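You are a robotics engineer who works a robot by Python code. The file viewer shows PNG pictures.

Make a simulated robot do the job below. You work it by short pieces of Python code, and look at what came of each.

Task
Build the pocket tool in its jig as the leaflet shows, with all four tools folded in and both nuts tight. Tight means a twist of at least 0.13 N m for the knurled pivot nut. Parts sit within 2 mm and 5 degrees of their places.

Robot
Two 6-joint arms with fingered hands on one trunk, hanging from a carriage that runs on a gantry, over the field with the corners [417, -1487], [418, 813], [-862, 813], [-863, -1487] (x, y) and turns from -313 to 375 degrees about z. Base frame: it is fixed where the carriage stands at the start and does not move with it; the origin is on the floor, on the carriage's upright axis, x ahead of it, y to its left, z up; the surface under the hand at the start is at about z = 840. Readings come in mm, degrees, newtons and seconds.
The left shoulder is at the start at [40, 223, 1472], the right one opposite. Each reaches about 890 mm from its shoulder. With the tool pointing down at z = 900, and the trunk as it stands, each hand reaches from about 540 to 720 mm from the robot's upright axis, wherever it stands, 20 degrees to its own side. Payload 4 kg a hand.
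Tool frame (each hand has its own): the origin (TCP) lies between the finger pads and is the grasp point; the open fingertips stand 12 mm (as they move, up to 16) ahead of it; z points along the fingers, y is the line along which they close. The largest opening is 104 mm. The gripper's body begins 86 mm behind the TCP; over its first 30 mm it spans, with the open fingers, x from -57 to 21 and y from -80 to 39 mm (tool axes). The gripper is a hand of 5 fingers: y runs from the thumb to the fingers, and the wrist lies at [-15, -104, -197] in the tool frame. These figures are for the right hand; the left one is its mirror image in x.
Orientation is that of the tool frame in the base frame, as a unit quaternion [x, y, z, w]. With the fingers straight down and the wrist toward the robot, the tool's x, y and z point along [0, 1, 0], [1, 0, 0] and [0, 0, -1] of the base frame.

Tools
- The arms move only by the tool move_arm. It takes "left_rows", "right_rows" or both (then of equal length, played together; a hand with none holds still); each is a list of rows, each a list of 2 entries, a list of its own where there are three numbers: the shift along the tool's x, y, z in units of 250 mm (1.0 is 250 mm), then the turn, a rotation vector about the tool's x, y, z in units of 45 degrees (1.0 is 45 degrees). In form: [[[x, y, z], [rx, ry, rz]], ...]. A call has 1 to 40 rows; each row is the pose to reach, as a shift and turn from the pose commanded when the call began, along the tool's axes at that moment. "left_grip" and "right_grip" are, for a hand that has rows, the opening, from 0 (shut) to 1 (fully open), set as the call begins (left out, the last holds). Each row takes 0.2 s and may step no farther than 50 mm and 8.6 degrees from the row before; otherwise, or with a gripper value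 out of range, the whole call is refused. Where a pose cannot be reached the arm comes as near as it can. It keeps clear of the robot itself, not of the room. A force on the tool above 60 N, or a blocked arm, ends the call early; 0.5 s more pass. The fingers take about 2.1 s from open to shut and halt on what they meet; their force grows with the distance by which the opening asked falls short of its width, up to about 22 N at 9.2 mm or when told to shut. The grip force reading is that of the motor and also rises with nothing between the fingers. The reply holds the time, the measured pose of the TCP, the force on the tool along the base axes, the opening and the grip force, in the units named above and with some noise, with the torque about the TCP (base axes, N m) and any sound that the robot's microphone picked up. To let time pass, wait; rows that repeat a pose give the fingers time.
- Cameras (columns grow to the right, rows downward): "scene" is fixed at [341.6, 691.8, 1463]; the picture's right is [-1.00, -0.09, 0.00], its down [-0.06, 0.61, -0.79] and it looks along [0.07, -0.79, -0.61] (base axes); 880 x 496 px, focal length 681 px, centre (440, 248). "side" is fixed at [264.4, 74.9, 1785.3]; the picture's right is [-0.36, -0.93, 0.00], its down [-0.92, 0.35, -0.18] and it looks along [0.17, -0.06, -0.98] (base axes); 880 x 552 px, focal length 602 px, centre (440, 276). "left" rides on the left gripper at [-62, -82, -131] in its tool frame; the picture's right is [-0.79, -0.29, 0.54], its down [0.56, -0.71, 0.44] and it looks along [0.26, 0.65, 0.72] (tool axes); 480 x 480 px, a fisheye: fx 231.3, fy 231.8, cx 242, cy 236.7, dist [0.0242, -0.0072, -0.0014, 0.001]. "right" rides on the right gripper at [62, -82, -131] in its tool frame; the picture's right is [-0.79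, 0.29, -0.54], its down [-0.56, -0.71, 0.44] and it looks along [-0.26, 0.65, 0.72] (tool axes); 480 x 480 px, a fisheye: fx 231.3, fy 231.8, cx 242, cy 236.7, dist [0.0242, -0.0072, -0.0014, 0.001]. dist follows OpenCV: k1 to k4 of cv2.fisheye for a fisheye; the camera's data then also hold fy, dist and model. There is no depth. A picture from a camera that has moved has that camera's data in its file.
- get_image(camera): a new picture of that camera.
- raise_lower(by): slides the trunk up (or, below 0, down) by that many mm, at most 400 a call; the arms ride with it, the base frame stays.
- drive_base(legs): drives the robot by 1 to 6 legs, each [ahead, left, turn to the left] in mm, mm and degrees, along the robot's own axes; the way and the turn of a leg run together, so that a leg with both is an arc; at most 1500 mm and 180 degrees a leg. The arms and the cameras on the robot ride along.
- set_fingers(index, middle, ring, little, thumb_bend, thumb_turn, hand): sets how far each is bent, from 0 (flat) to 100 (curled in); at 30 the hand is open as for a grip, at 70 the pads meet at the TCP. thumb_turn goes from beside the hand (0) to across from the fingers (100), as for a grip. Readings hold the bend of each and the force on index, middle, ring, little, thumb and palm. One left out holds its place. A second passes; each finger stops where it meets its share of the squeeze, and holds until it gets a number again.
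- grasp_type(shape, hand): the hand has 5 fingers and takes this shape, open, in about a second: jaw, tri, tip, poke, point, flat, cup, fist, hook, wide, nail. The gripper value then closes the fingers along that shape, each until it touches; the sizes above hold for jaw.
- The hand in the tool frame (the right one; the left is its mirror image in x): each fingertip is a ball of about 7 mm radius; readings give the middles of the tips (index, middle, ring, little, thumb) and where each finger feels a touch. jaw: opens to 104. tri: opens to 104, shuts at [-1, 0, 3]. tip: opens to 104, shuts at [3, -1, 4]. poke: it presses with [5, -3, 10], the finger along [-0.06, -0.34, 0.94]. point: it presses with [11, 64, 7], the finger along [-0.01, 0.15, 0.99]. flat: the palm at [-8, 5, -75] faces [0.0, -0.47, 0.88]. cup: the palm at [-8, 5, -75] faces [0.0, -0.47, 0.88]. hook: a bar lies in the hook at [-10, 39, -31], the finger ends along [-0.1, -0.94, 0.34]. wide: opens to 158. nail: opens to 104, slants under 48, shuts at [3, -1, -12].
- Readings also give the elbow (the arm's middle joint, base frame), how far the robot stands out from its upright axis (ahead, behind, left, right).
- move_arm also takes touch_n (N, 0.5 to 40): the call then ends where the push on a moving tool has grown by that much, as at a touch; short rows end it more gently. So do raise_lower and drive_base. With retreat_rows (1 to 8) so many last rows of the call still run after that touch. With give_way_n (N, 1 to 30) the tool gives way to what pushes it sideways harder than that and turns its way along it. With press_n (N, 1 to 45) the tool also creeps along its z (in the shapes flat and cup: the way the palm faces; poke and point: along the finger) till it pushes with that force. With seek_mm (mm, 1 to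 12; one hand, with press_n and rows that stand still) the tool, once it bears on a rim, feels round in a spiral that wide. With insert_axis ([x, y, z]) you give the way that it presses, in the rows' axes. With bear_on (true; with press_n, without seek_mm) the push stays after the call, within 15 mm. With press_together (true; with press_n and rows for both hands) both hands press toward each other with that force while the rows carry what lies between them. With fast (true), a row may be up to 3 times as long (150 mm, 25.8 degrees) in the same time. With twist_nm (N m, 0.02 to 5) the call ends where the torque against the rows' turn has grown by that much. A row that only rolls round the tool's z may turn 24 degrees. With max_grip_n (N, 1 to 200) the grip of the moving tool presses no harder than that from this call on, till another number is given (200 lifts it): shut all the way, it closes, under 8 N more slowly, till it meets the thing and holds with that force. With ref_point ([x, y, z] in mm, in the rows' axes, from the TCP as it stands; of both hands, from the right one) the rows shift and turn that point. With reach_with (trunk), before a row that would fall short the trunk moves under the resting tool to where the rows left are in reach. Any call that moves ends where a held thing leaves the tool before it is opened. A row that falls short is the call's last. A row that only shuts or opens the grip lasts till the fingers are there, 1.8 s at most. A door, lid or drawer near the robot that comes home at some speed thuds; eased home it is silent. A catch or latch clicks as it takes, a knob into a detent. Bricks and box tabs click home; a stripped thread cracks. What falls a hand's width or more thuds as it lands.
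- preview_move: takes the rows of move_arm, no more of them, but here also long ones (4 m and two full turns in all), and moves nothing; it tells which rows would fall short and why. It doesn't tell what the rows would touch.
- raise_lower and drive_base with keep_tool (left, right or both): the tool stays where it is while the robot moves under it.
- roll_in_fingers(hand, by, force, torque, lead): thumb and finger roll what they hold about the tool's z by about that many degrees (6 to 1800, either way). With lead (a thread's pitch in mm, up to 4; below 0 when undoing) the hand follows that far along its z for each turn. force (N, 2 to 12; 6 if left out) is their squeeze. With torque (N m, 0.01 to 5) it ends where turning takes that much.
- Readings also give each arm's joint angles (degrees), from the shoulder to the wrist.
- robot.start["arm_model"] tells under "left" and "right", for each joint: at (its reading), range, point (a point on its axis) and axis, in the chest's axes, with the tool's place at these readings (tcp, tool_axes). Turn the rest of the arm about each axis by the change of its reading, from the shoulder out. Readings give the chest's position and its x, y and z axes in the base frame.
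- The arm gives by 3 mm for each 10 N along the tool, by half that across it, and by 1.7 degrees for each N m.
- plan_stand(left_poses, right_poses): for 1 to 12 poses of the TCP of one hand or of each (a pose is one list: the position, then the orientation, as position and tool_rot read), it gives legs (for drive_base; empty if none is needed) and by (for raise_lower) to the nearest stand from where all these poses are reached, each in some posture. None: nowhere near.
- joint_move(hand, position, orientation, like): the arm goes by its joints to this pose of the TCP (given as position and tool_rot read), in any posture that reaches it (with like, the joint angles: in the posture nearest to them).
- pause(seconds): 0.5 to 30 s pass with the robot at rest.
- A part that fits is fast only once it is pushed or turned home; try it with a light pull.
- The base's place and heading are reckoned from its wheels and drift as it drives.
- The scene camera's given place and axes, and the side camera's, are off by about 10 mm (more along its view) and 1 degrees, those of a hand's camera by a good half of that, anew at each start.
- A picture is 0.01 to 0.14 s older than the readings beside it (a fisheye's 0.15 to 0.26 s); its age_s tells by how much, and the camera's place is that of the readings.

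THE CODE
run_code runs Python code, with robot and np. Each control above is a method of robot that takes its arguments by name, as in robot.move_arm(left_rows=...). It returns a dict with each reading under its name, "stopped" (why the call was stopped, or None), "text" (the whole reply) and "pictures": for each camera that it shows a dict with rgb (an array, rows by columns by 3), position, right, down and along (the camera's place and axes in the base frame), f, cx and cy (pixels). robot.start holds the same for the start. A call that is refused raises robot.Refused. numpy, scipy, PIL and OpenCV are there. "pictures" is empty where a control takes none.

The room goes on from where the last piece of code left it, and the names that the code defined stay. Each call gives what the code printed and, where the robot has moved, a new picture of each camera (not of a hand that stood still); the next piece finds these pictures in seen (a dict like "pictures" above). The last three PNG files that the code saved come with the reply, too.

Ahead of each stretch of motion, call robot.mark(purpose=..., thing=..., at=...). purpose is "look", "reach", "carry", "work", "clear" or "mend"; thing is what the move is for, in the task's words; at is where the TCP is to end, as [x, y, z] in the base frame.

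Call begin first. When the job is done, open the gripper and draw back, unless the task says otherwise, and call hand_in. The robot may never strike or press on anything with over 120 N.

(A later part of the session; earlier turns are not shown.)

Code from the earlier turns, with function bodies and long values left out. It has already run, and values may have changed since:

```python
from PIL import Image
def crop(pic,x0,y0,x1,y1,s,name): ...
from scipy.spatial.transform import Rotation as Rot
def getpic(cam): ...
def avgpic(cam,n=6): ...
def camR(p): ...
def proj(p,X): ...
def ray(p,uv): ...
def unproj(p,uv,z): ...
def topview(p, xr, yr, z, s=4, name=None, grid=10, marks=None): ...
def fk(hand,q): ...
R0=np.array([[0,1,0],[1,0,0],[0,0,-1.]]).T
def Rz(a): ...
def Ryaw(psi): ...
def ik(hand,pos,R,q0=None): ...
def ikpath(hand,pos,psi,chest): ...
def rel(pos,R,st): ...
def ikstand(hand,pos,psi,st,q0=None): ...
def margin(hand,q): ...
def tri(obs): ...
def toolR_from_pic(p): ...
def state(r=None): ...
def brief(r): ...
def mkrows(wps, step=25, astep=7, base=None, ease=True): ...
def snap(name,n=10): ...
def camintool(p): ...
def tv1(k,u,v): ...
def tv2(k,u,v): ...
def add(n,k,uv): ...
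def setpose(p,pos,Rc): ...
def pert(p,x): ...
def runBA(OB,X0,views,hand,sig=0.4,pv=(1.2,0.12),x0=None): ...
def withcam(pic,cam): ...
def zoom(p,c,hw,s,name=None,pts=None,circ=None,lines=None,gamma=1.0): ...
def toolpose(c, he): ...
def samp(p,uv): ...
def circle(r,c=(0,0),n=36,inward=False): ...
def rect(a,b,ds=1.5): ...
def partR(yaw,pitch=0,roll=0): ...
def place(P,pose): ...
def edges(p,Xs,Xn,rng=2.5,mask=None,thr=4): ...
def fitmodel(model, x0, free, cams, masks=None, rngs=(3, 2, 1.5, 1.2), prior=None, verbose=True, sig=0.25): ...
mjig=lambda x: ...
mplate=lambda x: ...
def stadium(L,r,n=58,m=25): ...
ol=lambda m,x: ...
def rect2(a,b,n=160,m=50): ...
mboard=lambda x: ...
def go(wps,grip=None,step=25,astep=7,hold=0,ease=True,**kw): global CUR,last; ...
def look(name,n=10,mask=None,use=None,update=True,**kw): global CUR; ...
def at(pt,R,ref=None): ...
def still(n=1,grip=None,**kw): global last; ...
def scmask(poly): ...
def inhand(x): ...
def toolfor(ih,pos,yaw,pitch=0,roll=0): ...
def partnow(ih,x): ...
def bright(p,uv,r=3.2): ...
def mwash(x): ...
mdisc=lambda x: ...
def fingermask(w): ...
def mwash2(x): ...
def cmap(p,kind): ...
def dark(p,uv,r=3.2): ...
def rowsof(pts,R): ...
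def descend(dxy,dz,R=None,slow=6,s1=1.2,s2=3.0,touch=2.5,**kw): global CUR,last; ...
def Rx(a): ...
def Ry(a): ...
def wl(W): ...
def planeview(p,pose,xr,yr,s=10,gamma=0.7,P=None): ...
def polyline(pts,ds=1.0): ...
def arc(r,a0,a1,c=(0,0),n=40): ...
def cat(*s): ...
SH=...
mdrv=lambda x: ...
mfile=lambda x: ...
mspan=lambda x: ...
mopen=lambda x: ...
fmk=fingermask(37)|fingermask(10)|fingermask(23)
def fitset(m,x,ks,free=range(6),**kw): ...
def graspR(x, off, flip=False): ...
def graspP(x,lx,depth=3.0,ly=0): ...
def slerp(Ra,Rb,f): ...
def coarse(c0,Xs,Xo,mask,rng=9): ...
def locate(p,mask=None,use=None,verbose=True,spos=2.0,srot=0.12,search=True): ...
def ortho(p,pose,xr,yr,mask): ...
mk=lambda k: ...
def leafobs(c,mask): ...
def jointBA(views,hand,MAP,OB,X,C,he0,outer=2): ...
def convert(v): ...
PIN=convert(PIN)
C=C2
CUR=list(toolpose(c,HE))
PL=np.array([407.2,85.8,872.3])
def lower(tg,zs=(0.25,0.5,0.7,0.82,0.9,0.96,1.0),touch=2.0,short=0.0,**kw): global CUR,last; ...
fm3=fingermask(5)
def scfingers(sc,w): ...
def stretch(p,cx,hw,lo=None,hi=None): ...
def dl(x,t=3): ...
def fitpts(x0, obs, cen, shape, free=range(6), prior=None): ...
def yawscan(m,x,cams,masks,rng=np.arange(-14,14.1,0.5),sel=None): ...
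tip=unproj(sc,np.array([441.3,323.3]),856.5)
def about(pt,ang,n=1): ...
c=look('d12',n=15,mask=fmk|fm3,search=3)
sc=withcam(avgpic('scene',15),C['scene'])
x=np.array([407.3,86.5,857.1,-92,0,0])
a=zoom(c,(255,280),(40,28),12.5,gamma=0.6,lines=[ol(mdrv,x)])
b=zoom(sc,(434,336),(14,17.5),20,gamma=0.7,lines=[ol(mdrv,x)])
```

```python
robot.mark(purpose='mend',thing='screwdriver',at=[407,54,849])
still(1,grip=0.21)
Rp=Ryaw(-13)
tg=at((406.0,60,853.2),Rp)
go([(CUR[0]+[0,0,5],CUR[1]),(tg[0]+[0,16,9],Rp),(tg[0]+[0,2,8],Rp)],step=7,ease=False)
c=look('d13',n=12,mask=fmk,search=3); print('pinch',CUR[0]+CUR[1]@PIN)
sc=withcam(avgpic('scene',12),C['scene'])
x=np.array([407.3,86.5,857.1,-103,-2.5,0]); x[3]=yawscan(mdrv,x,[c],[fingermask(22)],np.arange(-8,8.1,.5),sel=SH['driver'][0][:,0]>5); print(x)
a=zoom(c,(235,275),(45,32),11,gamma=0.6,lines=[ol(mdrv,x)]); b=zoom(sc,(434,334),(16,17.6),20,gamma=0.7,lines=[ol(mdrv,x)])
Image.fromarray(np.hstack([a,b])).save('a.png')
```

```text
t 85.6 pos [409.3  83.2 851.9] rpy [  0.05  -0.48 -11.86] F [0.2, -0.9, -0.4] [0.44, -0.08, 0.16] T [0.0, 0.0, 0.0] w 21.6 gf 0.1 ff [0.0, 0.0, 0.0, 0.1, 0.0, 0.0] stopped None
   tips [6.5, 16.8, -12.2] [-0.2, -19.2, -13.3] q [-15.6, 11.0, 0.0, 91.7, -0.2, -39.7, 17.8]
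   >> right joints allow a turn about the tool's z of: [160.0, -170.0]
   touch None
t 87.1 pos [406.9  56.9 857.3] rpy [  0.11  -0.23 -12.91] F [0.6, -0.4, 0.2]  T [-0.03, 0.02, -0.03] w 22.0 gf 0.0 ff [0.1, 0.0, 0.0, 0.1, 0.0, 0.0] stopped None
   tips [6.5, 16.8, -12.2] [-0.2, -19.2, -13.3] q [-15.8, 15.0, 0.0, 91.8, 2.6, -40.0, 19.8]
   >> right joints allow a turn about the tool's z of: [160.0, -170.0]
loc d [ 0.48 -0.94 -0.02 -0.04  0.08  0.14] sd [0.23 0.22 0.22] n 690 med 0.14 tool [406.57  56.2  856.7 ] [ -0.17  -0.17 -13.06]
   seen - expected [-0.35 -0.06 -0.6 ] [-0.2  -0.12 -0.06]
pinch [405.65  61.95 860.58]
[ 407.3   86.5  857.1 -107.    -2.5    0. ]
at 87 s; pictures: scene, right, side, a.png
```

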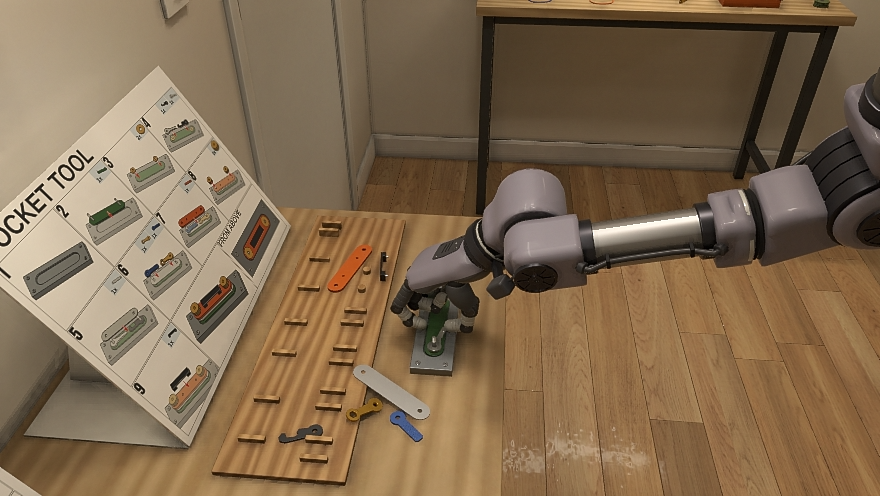

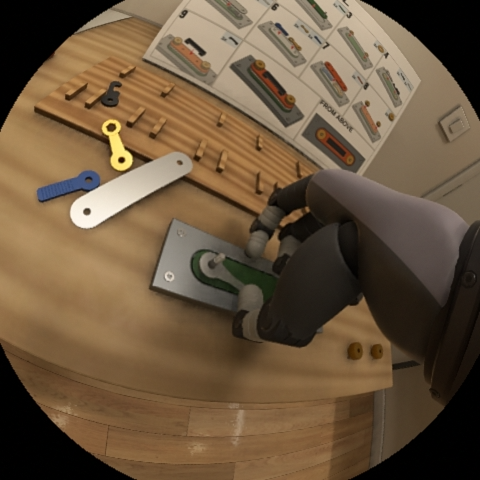

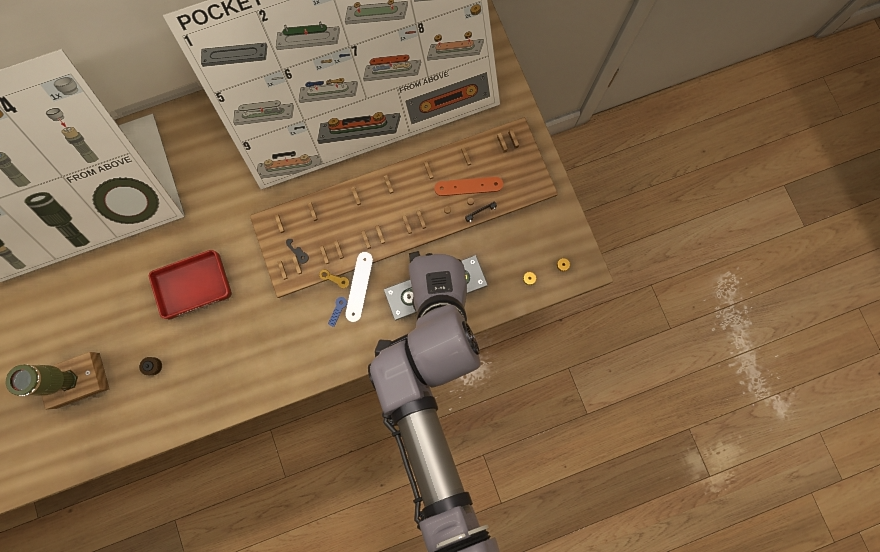

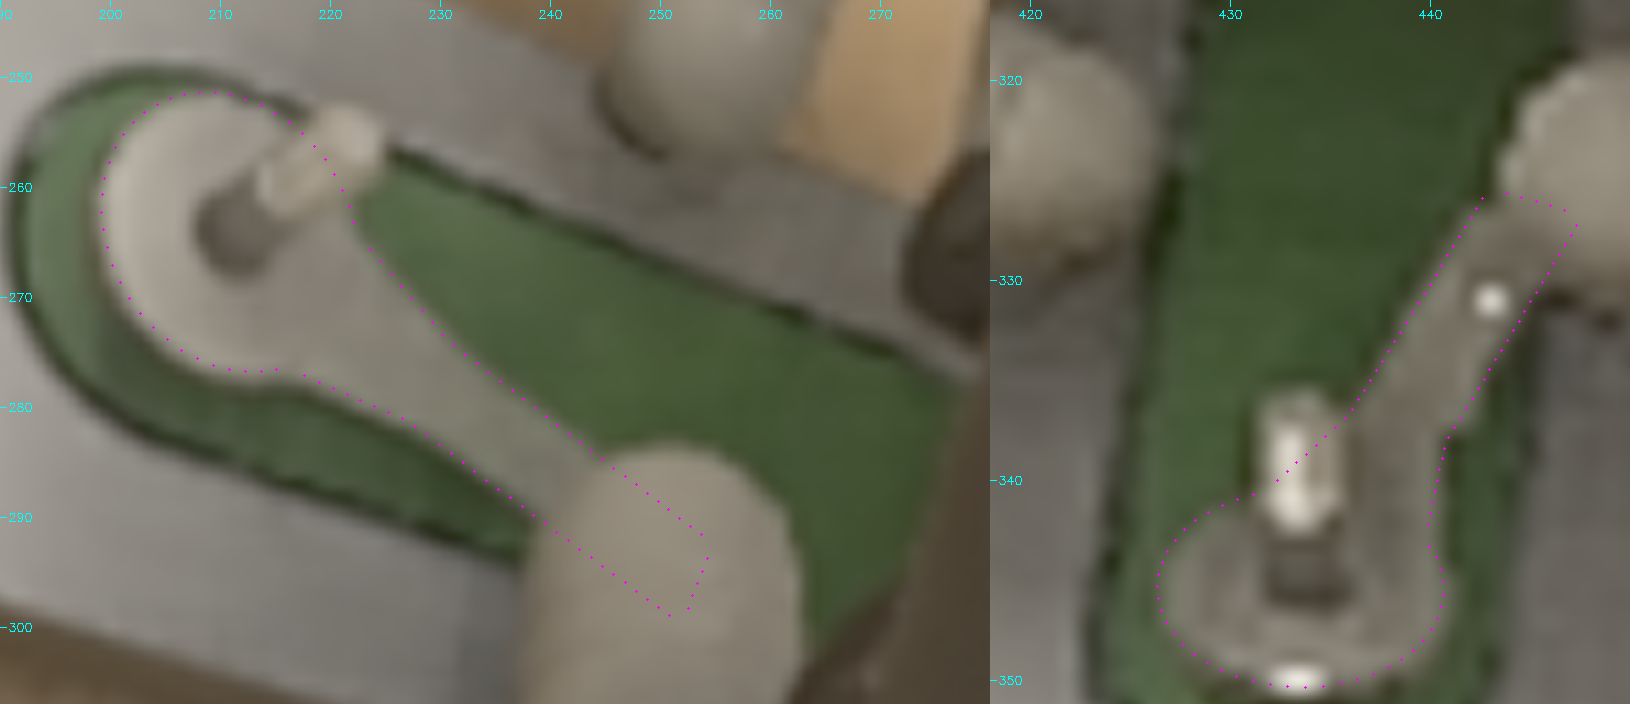

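```python
import inspect
print({k:(np.array(v[0]).shape if isinstance(v,(tuple,list)) else np.array(v).shape) for k,v in SH.items()})
```

```text
{'driver': (107, 2), 'file': (104, 2), 'spanner': (108, 2), 'opener': (100, 2)}
at 87 s; pictures: none, as the robot has not moved
```

```python
h=look('d14',10,fingermask(22),update=False)
sc=withcam(avgpic('scene',12),C['scene'])
DR=np.array([407.3,86.5,857.1,-107,-3,0])
zoom(h,(240,265),(70,70),6,'a.png',gamma=0.7)
zoom(sc,proj(sc,np.array([407,62,856.])),(50,35),9,'b.png',gamma=0.7)
Image.fromarray(h['rgb']).resize((960,960),Image.BICUBIC).save('c.png')
```

```text
loc d [ 0.48 -0.95 -0.   -0.04  0.09  0.14] sd [0.23 0.22 0.21] n 693 med 0.13 tool [406.58  56.2  856.68] [ -0.17  -0.16 -13.06]
   seen - expected [ 0.01  0.   -0.02] [0. 0. 0.]
at 87 s; pictures: a.png, b.png, c.png
```

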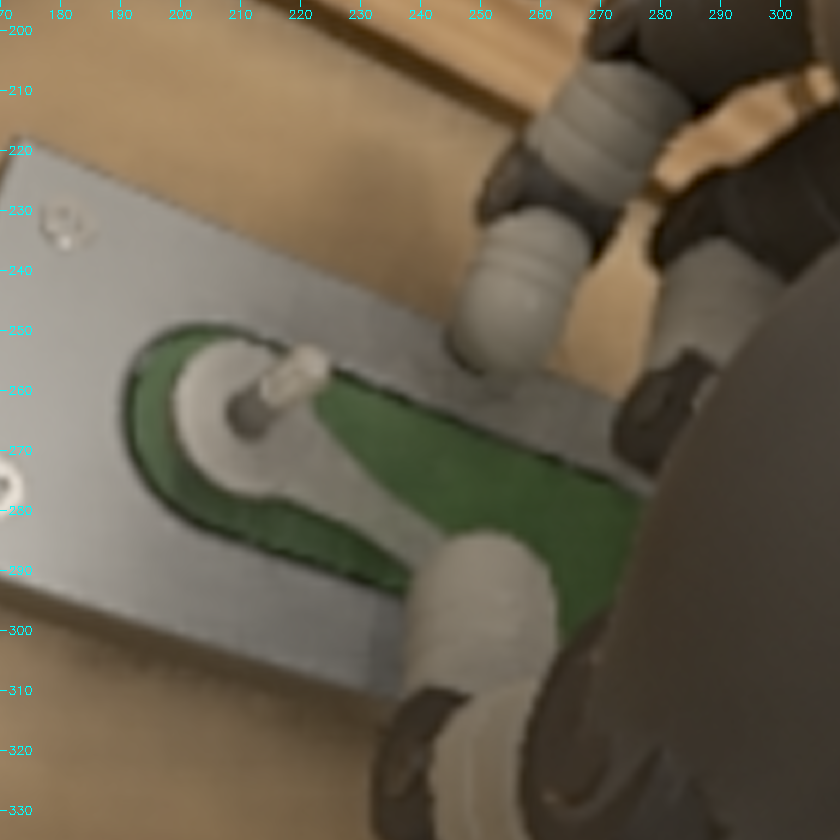

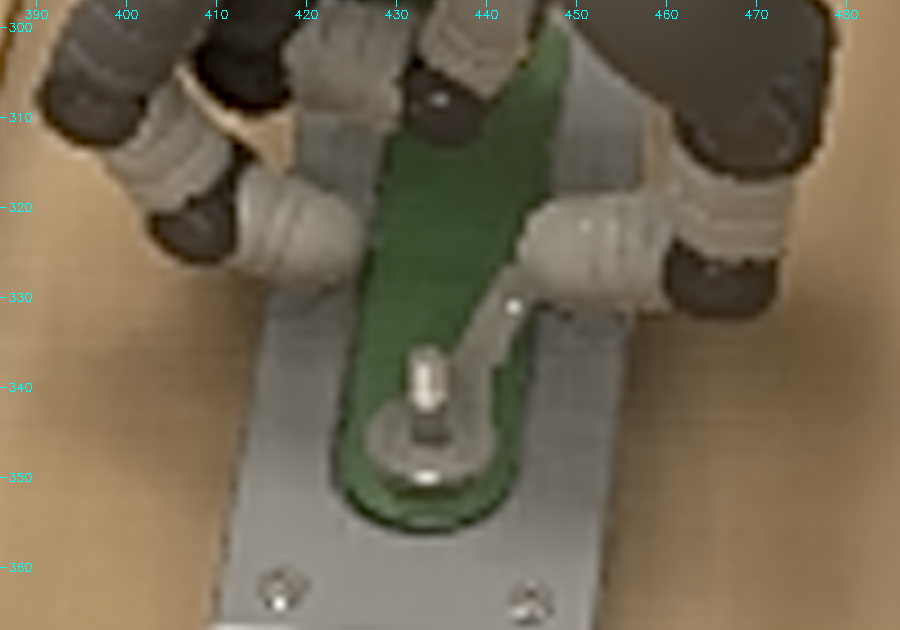

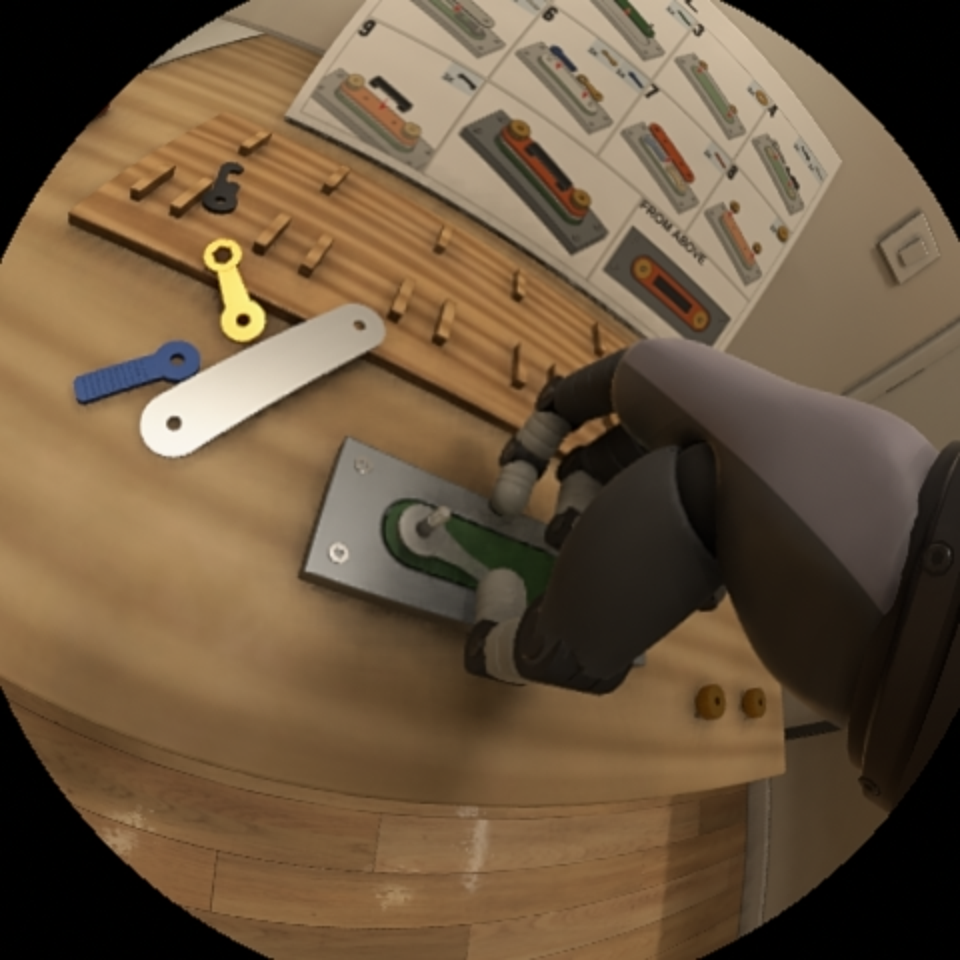

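```python
P,N=SH['driver']; print(P[(P[:,0]>18)&(P[:,1]>0)][::2])
R=CUR[1].copy()
robot.mark(purpose='work',thing='screwdriver (fold in)',at=at((407.4,60,853.2),R)[0].tolist())
p1=at((403.5,60.5,858.5),R)[0]; p2=at((403.5,60.3,855.5),R)[0]; p3=at((403.5,60.2,853.2),R)[0]
rows=rowsof([p1,p2,p3,p3],R)
last=robot.move_arm(right_rows=rows,touch_n=2.5); brief(last); CUR=[p3,R]
h=look('d15',10,fingermask(22))
print(CUR[0]+CUR[1]@PIN)
sc=withcam(avgpic('scene',12),C['scene'])
zoom(h,(240,265),(60,60),7,'a.png',gamma=0.7)
zoom(sc,proj(sc,np.array([407,62,856.])),(50,35),9,'b.png',gamma=0.7)
```

```text
[[39.6  1. ]
 [38.5  3.3]
 [36.5  3.3]
 [34.5  3.3]
 [32.5  3.3]
 [30.5  3.3]
 [28.5  3.3]
 [26.5  3.3]
 [24.5  3.3]
 [22.5  3.3]
 [20.5  3.3]
 [18.5  3.3]]
t 88.0 pos [403.4  56.  849.4] rpy [ -0.05  -0.25 -12.91] F [-0.2, 0.8, -0.5]  T [-0.01, 0.0, -0.01] w 22.0 gf 0.1 ff [0.1, 0.0, 0.0, 0.0, 0.0, 0.1] stopped None
   tips [6.5, 16.8, -12.2] [-0.2, -19.2, -13.3] q [-15.9, 14.9, 0.0, 90.4, 2.5, -38.5, 19.7]
   >> right joints allow a turn about the tool's z of: [160.0, -170.0]
loc d [ 1.25 -0.47 -1.32 -0.04  0.03  0.06] sd [0.22 0.21 0.22] n 691 med 0.15 tool [403.71  55.07 851.52] [ -0.19  -0.19 -13.04]
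   seen - expected [-0.71  0.63  2.21] [-0.03 -0.02  0.02]
[402.78  60.83 855.4 ]
at 88 s; pictures: scene, right, side, a.png, b.png
```

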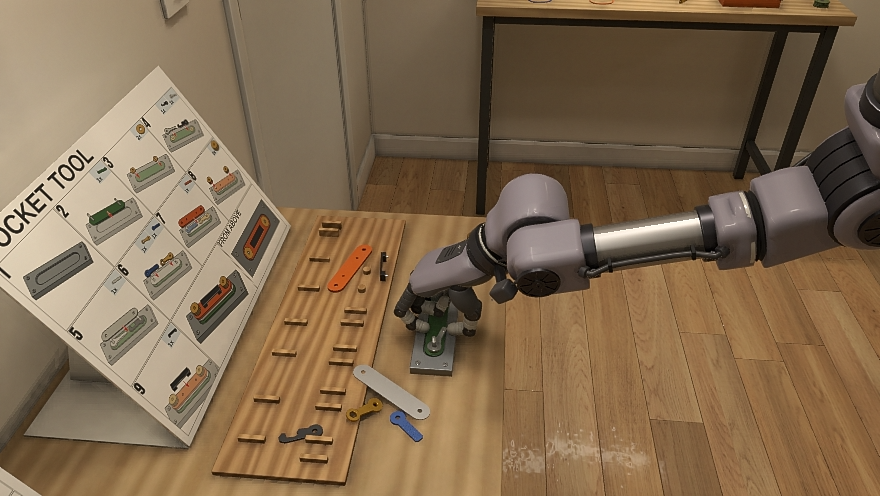

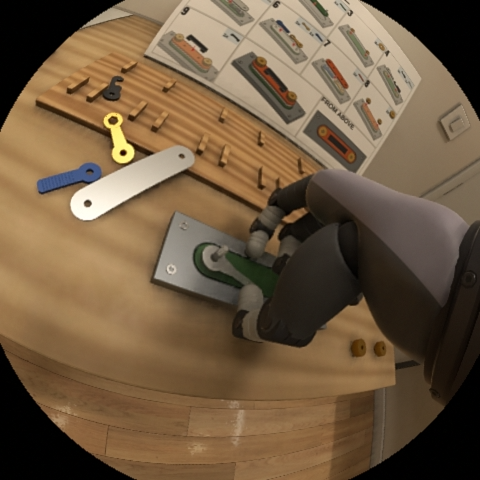

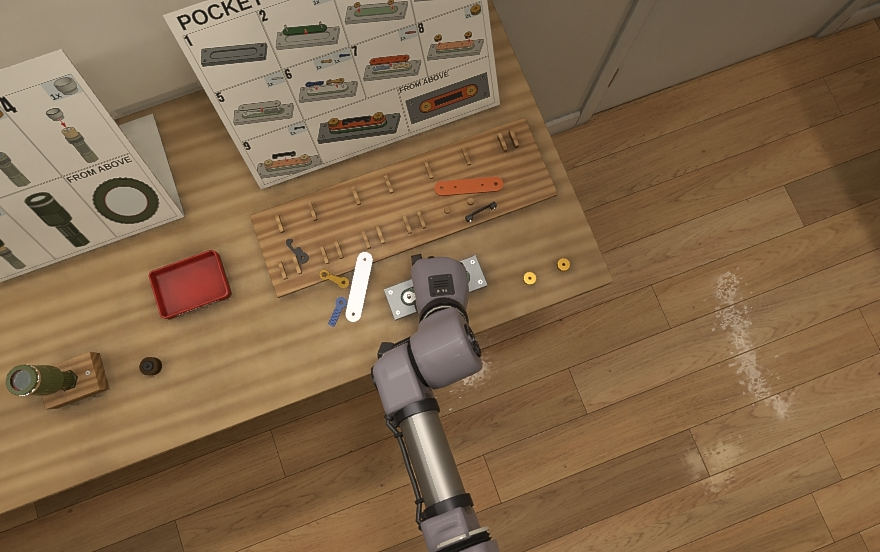

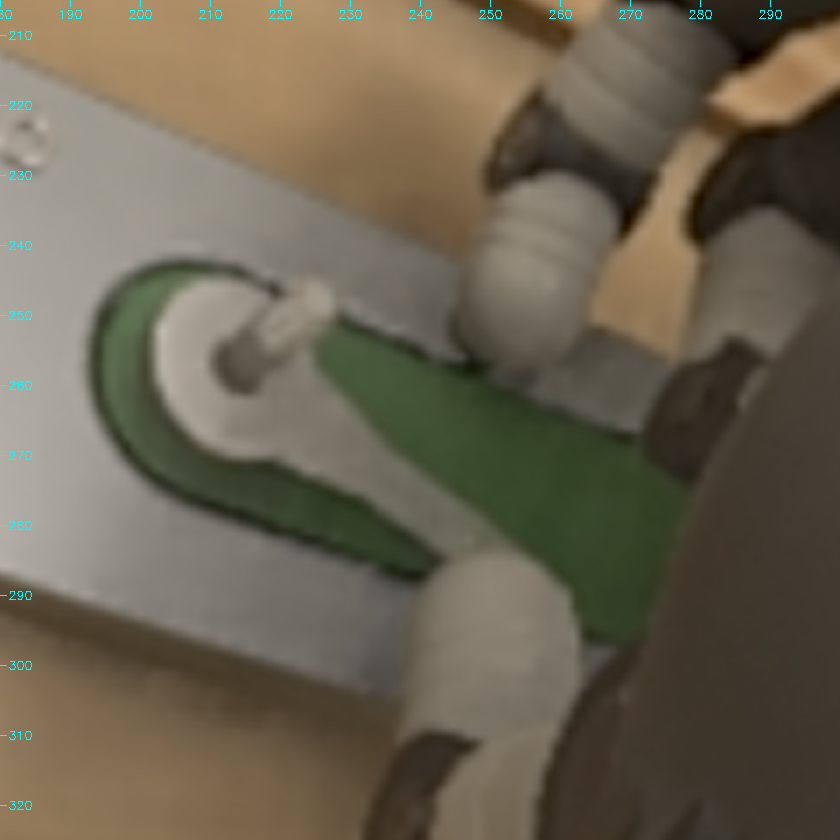

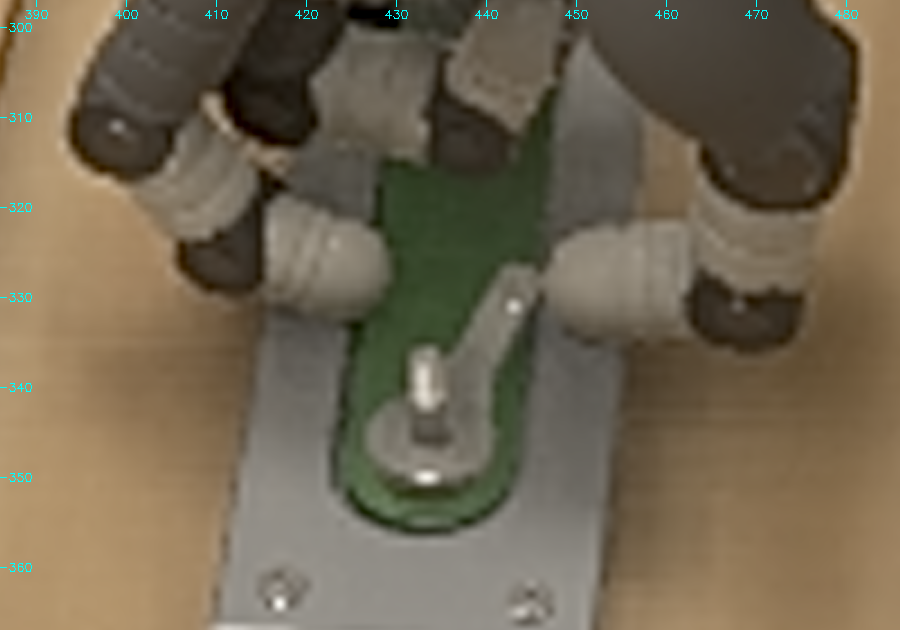

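```python
R=CUR[1].copy()
p3=CUR[0]+[0.3,-0.5,-2.3]
last=robot.move_arm(right_rows=rowsof([p3],R),touch_n=2.5); brief(last); CUR=[p3,R]
pts=[CUR[0]+[dx,0,0] for dx in (1.0,2.2,3.4,4.3,4.3)]
last=robot.move_arm(right_rows=rowsof(pts,R),right_grip=2.0/104,max_grip_n=3); brief(last); CUR=[pts[-1],R]
h=look('d16',10,fingermask(3))
print(CUR[0]+CUR[1]@PIN)
sc=withcam(avgpic('scene',12),C['scene'])
zoom(h,(240,265),(60,60),7,'a.png',gamma=0.7)
zoom(sc,proj(sc,np.array([407,62,856.])),(50,35),9,'b.png',gamma=0.7)
```

```text
t 88.6 pos [405.2  56.6 848.1] rpy [ -0.05  -0.25 -12.91] F [-0.1, -0.3, -1.1]  T [0.0, 0.0, -0.01] w 22.0 gf 0.1 ff [0.0, 0.1, 0.0, 0.1, 0.0, 0.0] stopped None
   tips [6.5, 16.8, -12.2] [-0.2, -19.2, -13.3] q [-15.6, 14.7, 0.0, 89.8, 2.5, -38.2, 19.6]
   >> right joints allow a turn about the tool's z of: [160.0, -170.0]
t 90.1 pos [410.3  54.8 847. ] rpy [ -0.05  -0.25 -12.91] F [0.2, 0.9, 0.6]  T [0.0, -0.01, -0.02] w 1.9 gf 3.2 ff [2.4, 0.0, 0.0, 0.0, 2.3, 0.1] stopped None
   tips [6.6, 5.6, -11.5] [0.0, -12.0, -13.5] q [-14.9, 14.8, 0.0, 89.3, 2.7, -38.4, 19.3]
   >> right joints allow a turn about the tool's z of: [160.0, -170.0]
loc d [-0.57 -0.02 -0.86  0.01  0.04 -0.02] sd [0.21 0.2  0.2 ] n 692 med 0.13 tool [409.18  53.85 848.3 ] [ -0.18  -0.21 -13.02]
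   seen - expected [ 0.87 -0.72 -0.91] [ 0.01 -0.02  0.02]
[408.25  59.61 852.19]
at 90 s; pictures: scene, right, side, a.png, b.png
```

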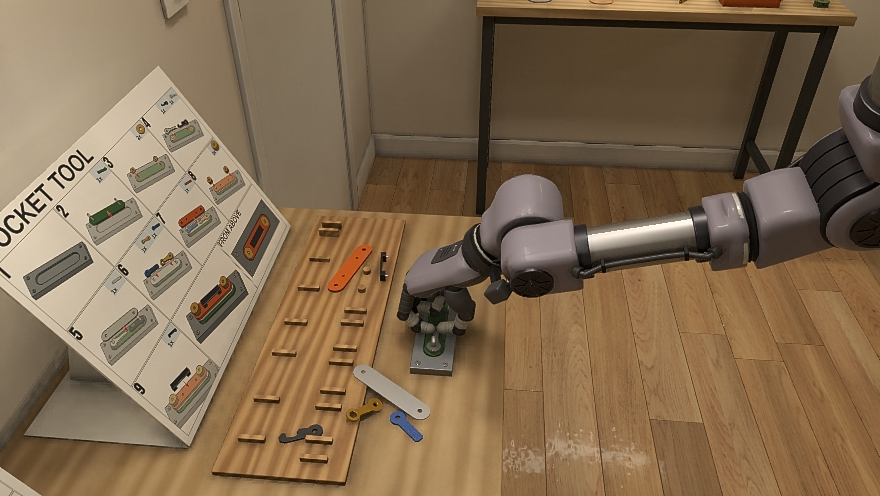

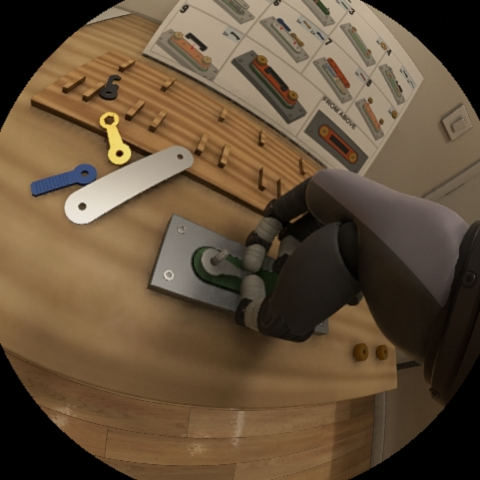

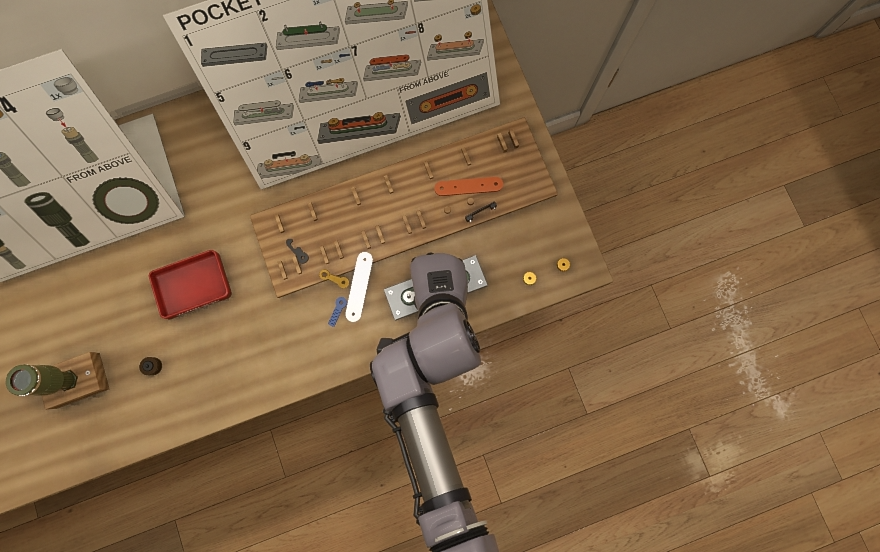

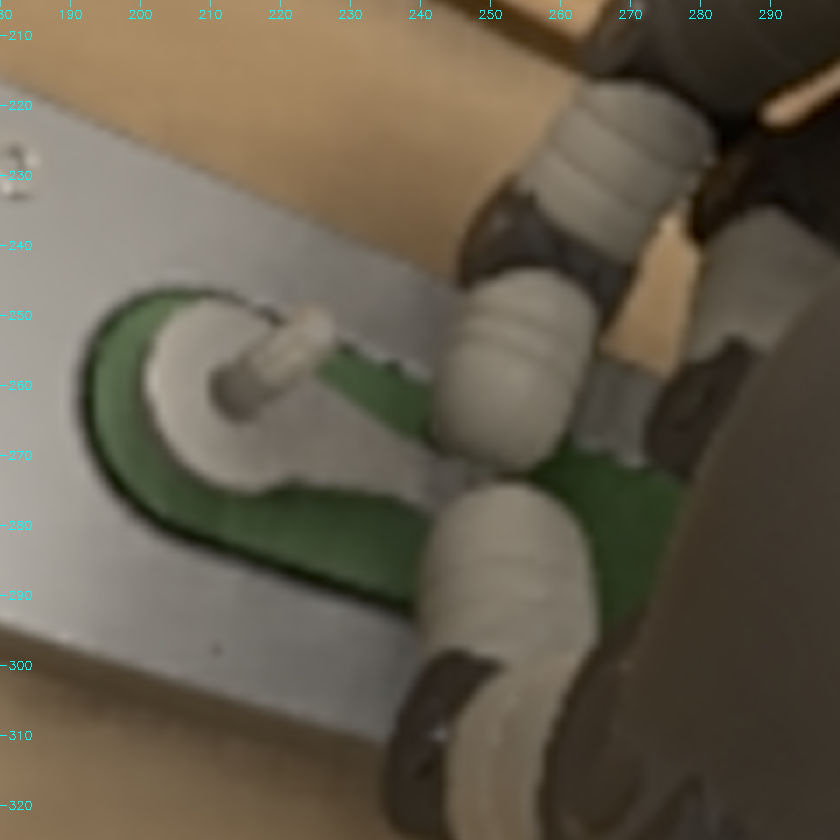

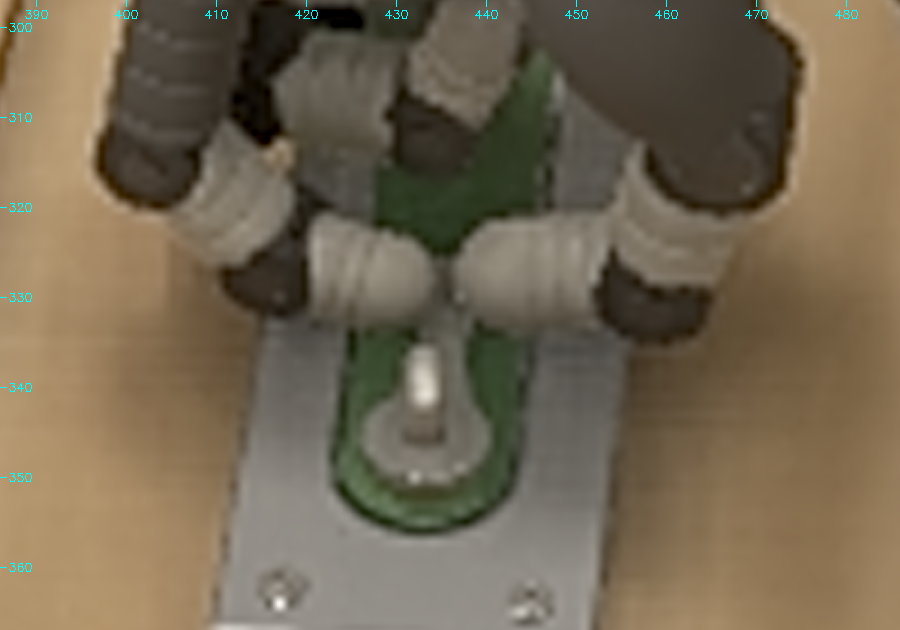

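```python
fm=fingermask(2)
sm=scfingers(sc,2)
DR=np.array([407.8,86.3,857.1,-90,-2,0])
DR=fitmodel(mdrv,DR,[0,1,3],[h,sc],[fm,sm],rngs=(2,1.5,1.2))
print('yawscan',yawscan(mdrv,DR,[h],[fm]),yawscan(mdrv,DR,[sc],[sm]))
zoom(h,(230,270),(45,35),10,'a.png',gamma=0.7,lines=[ol(mdrv,DR)])
zoom(sc,proj(sc,np.array([407,70,856.])),(30,25),14,'b.png',gamma=0.7,lines=[ol(mdrv,DR)])
G=np.array([407.9,42,852.1,90.5,0,0,88,12.05])
G=fitmodel(mplate,G,[0,1,3],[h,sc],[fm,sm],rngs=(1.5,1.2),prior={3:1.0})
```

```text
fit [407.65  86.27 857.1  -91.15  -2.     0.  ] sd [0.06 0.08 0.33] [(69, 0.22), (65, 0.14)]
yawscan -91.64564955014269 -91.14564955014269
fit [408.68  42.05 852.1   91.25   0.     0.    88.    12.05] sd [0.13 0.08 0.2 ] [(58, 0.25), (64, 0.39)]
at 90 s; pictures: a.png, b.png
```

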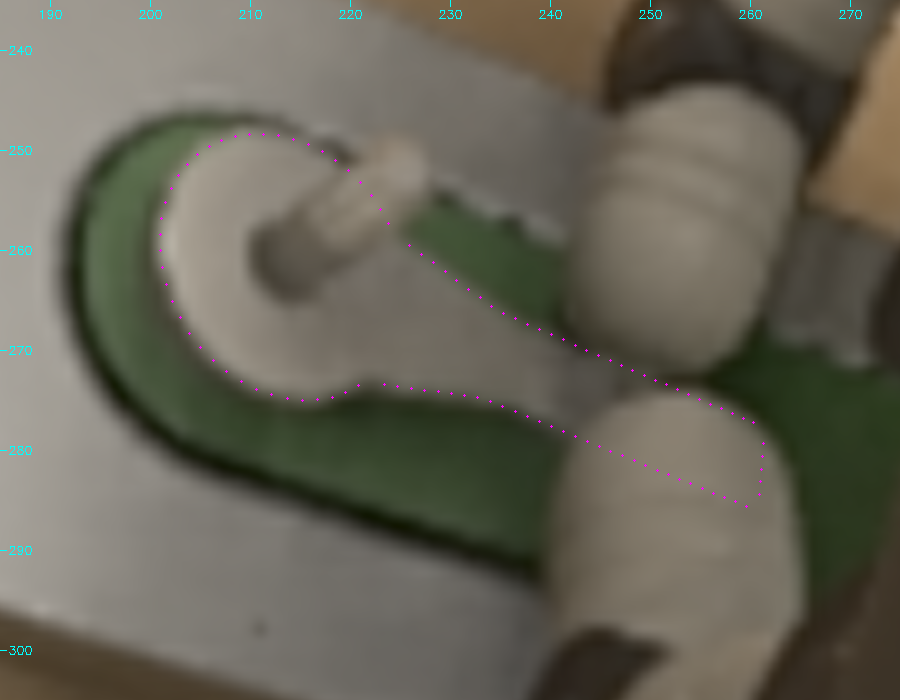

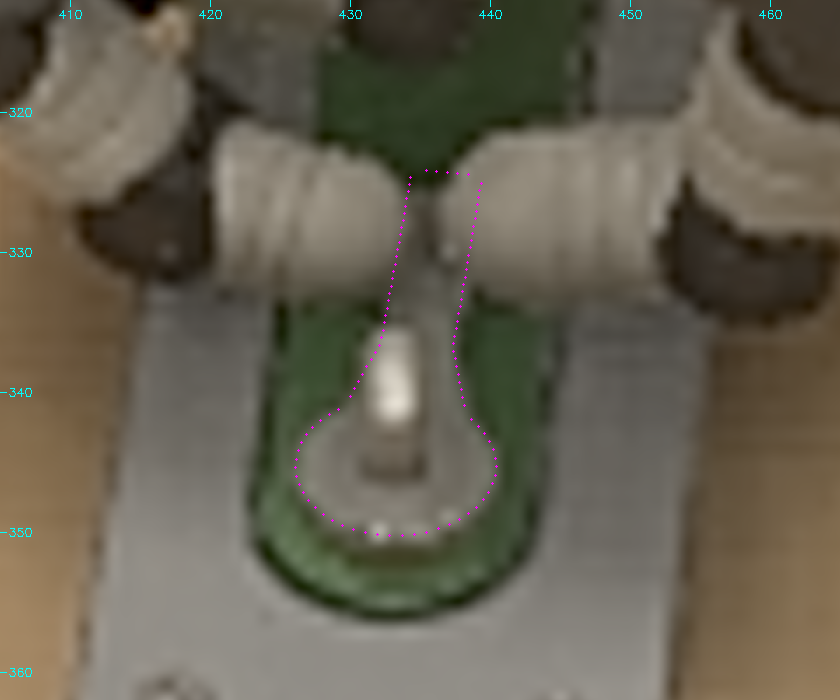

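```python
OP2=np.array([527.3,223.4,850.2,17.5,0,0])
ks=[k for k in ['v2','v3','v4','g1','g2','g3','g4','g5','g6','w1','w2','w3','w4','b1','b2','b3','b4','d1','d2','d3','d4','d5','d14'] if k in C]
for k in ks:
    c=C[k]; u=proj(c,OP2[:3]); print(k,np.round(u),round(float(np.linalg.norm(c['position']-OP2[:3]))),end=' | ')
print()
print(np.round(SH['opener'][0][::2],1).tolist())
```

```text
v2 [170. 277.] 253 | v3 [163. 178.] 264 | v4 [172. 124.] 282 | g1 [142.  96.] 257 | g2 [142.  90.] 254 | g3 [141.  91.] 252 | g4 [140.  94.] 257 | g5 [108.  90.] 260 | g6 [105.  88.] 258 | w1 [27. 84.] 314 | w2 [26. 55.] 300 | w3 [27. 49.] 297 | w4 [24. 49.] 296 | b1 [187. 271.] 181 | b2 [185. 261.] 164 | b3 [181. 263.] 161 | b4 [179. 269.] 191 | d1 [255. 157.] 308 | d2 [270. 154.] 302 | d3 [270. 154.] 302 | d4 [262. 159.] 308 | d5 [119. 117.] 258 | d14 [110.  99.] 249 | 
[[6.7, 6.0], [5.0, 7.5], [3.0, 8.5], [0.9, 9.0], [-1.3, 8.9], [-3.5, 8.3], [-5.4, 7.2], [-7.0, 5.7], [-8.2, 3.8], [-8.8, 1.7], [-9.0, -0.6], [-8.6, -2.7], [-7.6, -4.7], [-6.3, -6.5], [-4.5, -7.8], [-2.4, -8.7], [-0.2, -9.0], [2.0, -8.8], [4.1, -8.0], [5.9, -6.8], [8.5, -6.0], [10.6, -6.0], [12.8, -6.0], [14.9, -6.0], [17.0, -6.0], [24.5, 3.0], [26.5, 3.0], [28.5, 3.0], [32.6, -3.8], [34.8, -3.8], [36.8, -3.3], [38.2, -1.4], [39.6, 0.5], [39.4, 2.4], [38.6, 4.3], [37.5, 5.9], [35.5, 6.8], [33.5, 7.6], [31.5, 7.7], [29.5, 7.5], [27.5, 7.4], [25.5, 7.2], [23.5, 7.1], [21.5, 6.9], [19.5, 6.8], [17.5, 6.6], [15.5, 6.5], [13.5, 6.3], [11.5, 6.2], [9.5, 6.1]]
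at 90 s; pictures: none, as the robot has not moved
```

```python
ks=['v2','b1','b2','b3','b4','d5','d14','g3']
OPn=fitset(mopen,OP2,ks+['scene','side'],free=[0,1,2,3])
ims=[planeview(C[k],OPn,(-25,55),(-28,28),s=7,P=SH['opener'][0]) for k in ['b2','b3','v2','scene']]
Image.fromarray(np.vstack([np.hstack(ims[:2]),np.hstack(ims[2:])])).save('a.png')
ims=[planeview(C[k],OPn,(-25,55),(-28,28),s=7) for k in ['b2','b3','v2','scene']]
Image.fromarray(np.vstack([np.hstack(ims[:2]),np.hstack(ims[2:])])).save('b.png')
```

```text
fit [527.54 223.6  850.19  18.15   0.     0.  ] sd [0.06 0.04 0.07 0.11] [(100, 0.46), (97, 0.4), (98, 0.39), (44, 0.65), (97, 0.48), (93, 0.24), (96, 0.18), (65, 0.66), (100, 0.27), (100, 0.27)]
at 90 s; pictures: a.png, b.png
```

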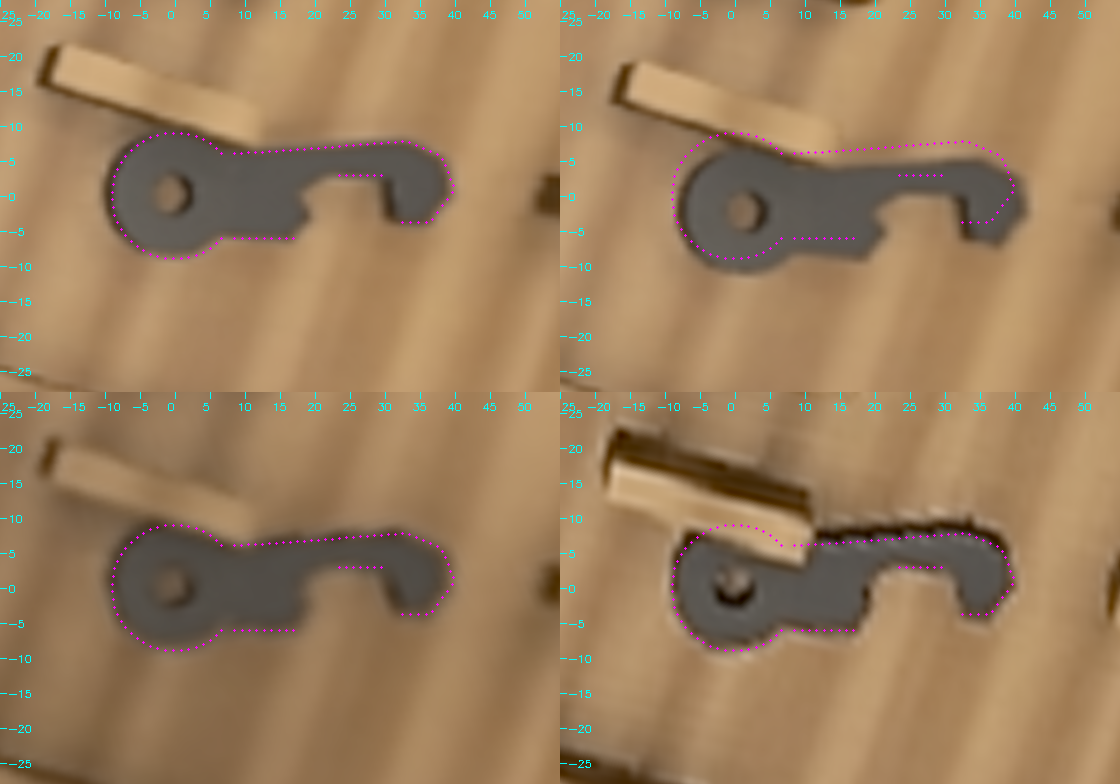

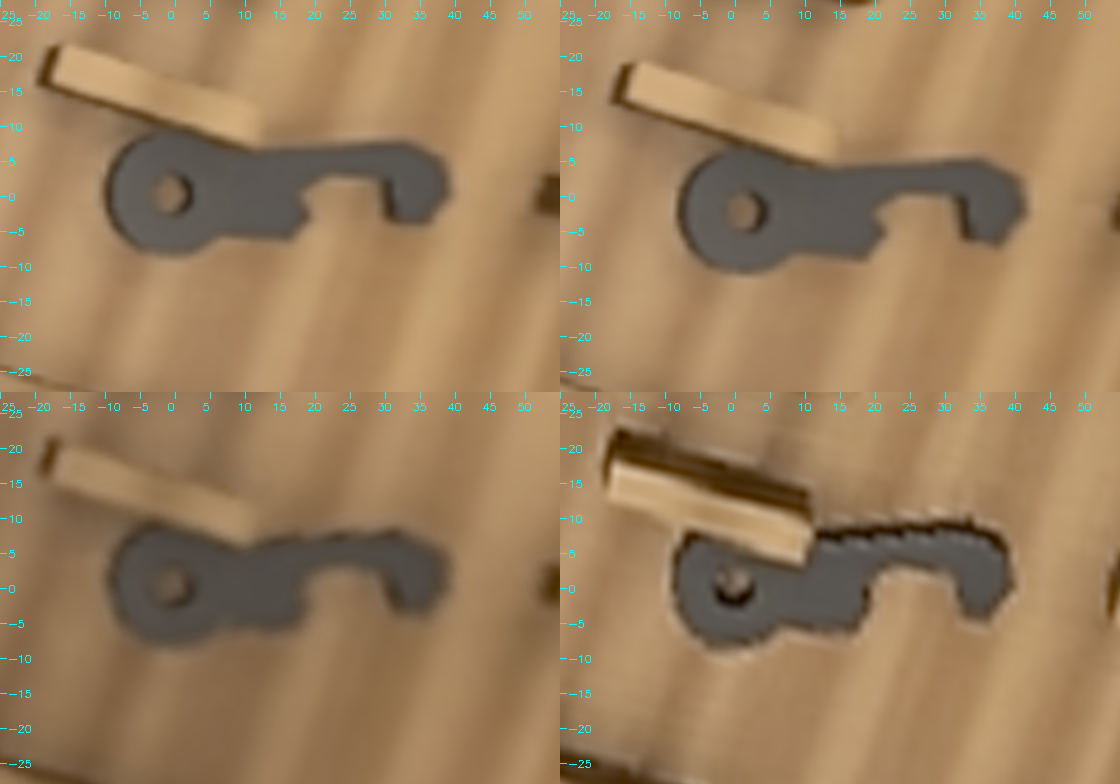

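```python
R=CUR[1].copy()
p=CUR[0]+[0.8,0,0.0]
last=robot.move_arm(right_rows=rowsof([p],R)); brief(last); CUR=[p,R]
h=look('d17',8,fingermask(3)); sc=withcam(avgpic('scene',12),C['scene'])
DR=fitmodel(mdrv,DR,[0,1,3],[h,sc],[fingermask(2),scfingers(sc,2)],rngs=(1.5,1.2))
OPn=fitset(mopen,OPn,['v2','b1','b2','d5','d14','g3','scene','side'],free=[0,1,2,3])
def pinch(x,c,ang,skew,z):
    # pinch centre c (local), thumb->index direction ang (local, deg)
    Rp=partR(*x[3:6]); Rt=Rp@Rz(ang-skew)@R0
    return x[:3]+Rp@[c[0],c[1],z],Rt
gp,gR=pinch(OPn,(4.4,-0.6),-13,9.2,-3.0)
print(gp, Rot.from_matrix(gR@R0.T).as_euler('xyz',degrees=True))
robot.mark(purpose='clear',thing='screwdriver',at=(CUR[0]+[0,0,30]).tolist())
p0=CUR[0].copy()
rows=rowsof([p0+[0,0,0.3],p0+[0,0,3],p0+[0,0,14],p0+[2,0,30]],R)
last=robot.move_arm(right_rows=rows,right_grip=30/104); brief(last); CUR=[p0+[2,0,30],R]
robot.mark(purpose='reach',thing='opener',at=at(gp,gR)[0].tolist())
go([at(gp+[-15,-20,42],gR),at(gp+[0,0,26],gR),at(gp+[0,0,14],gR)],step=28)
h=look('o1',10,fingermask(30)); print(CUR[0]+CUR[1]@PIN, gp)
sc=withcam(avgpic('scene',12),C['scene'])
zoom(h,(240,265),(70,70),6,'a.png',gamma=0.7,lines=[ol(mopen,OPn)])
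zoom(sc,proj(sc,np.array([407,70,856.])),(30,25),14,'b.png',gamma=0.7,lines=[ol(mdrv,DR)])
```

```text
t 90.4 pos [410.5  54.9 847.4] rpy [ -0.05  -0.25 -12.91] F [0.4, 0.3, 1.5]  T [0.03, 0.0, -0.01] w 0.9 gf 3.0 ff [3.0, 0.0, 0.0, 0.0, 2.9, 0.1] stopped None
   tips [5.6, 4.3, -11.9] [0.0, -12.0, -13.5] q [-14.9, 14.8, 0.0, 89.3, 2.8, -38.4, 19.3]
   >> right joints allow a turn about the tool's z of: [160.0, -170.0]
loc d [-0.69  0.34 -0.38  0.03  0.04 -0.01] sd [0.21 0.2  0.2 ] n 691 med 0.13 tool [409.26  53.71 848.03] [ -0.18  -0.21 -13.02]
   seen - expected [-0.72 -0.14 -0.28] [ 0. -0. -0.]
fit [407.87  86.4  857.1  -92.39  -2.     0.  ] sd [0.06 0.08 0.35] [(70, 0.2), (66, 0.17)]
fit [527.54 223.6  850.18  18.14   0.     0.  ] sd [0.07 0.04 0.07 0.12] [(100, 0.46), (95, 0.38), (98, 0.39), (93, 0.24), (96, 0.18), (66, 0.65), (100, 0.27), (100, 0.27)]
[531.91 224.4  847.18] [ 0.    0.   -4.06]
t 92.7 pos [411.9  54.4 876.9] rpy [ -0.05  -0.25 -13.07] F [0.1, -0.2, -1.5]  T [0.02, 0.01, 0.02] w 30.2 gf 0.1 ff [0.0, 0.0, 0.1, 0.0, 0.0, 0.0] stopped None
   tips [7.4, 20.5, -11.8] [0.2, -23.2, -12.9] q [-16.1, 16.2, 0.0, 95.6, 3.3, -43.6, 20.4]
   >> right joints allow a turn about the tool's z of: [160.0, -170.0]
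t 94.9 pos [534.5 218.8 856.1] rpy [-0.01  0.16 -4.13] F [0.9, 0.1, 0.9]  T [-0.03, 0.04, -0.02] w 30.2 gf 0.0 ff [0.1, 0.0, 0.0, 0.0, 0.0, 0.1] stopped None
   tips [7.4, 20.5, -11.8] [0.2, -23.2, -12.9] q [5.2, -6.7, 0.0, 74.3, -11.6, -43.0, 8.0]
   >> right joints allow a turn about the tool's z of: [30.0, -100.0]
loc d [ 1.32 -1.42 -3.26 -0.11  0.11 -0.08] sd [0.19 0.22 0.22] n 718 med 0.13 tool [533.96 218.98 860.16] [ 0.15  0.24 -4.23]
   seen - expected [0.25 0.1  2.88] [ 0.16  0.23 -0.17]
[532.19 224.5  864.09] [531.91 224.4  847.18]
at 95 s; pictures: scene, right, side, a.png, b.png
```

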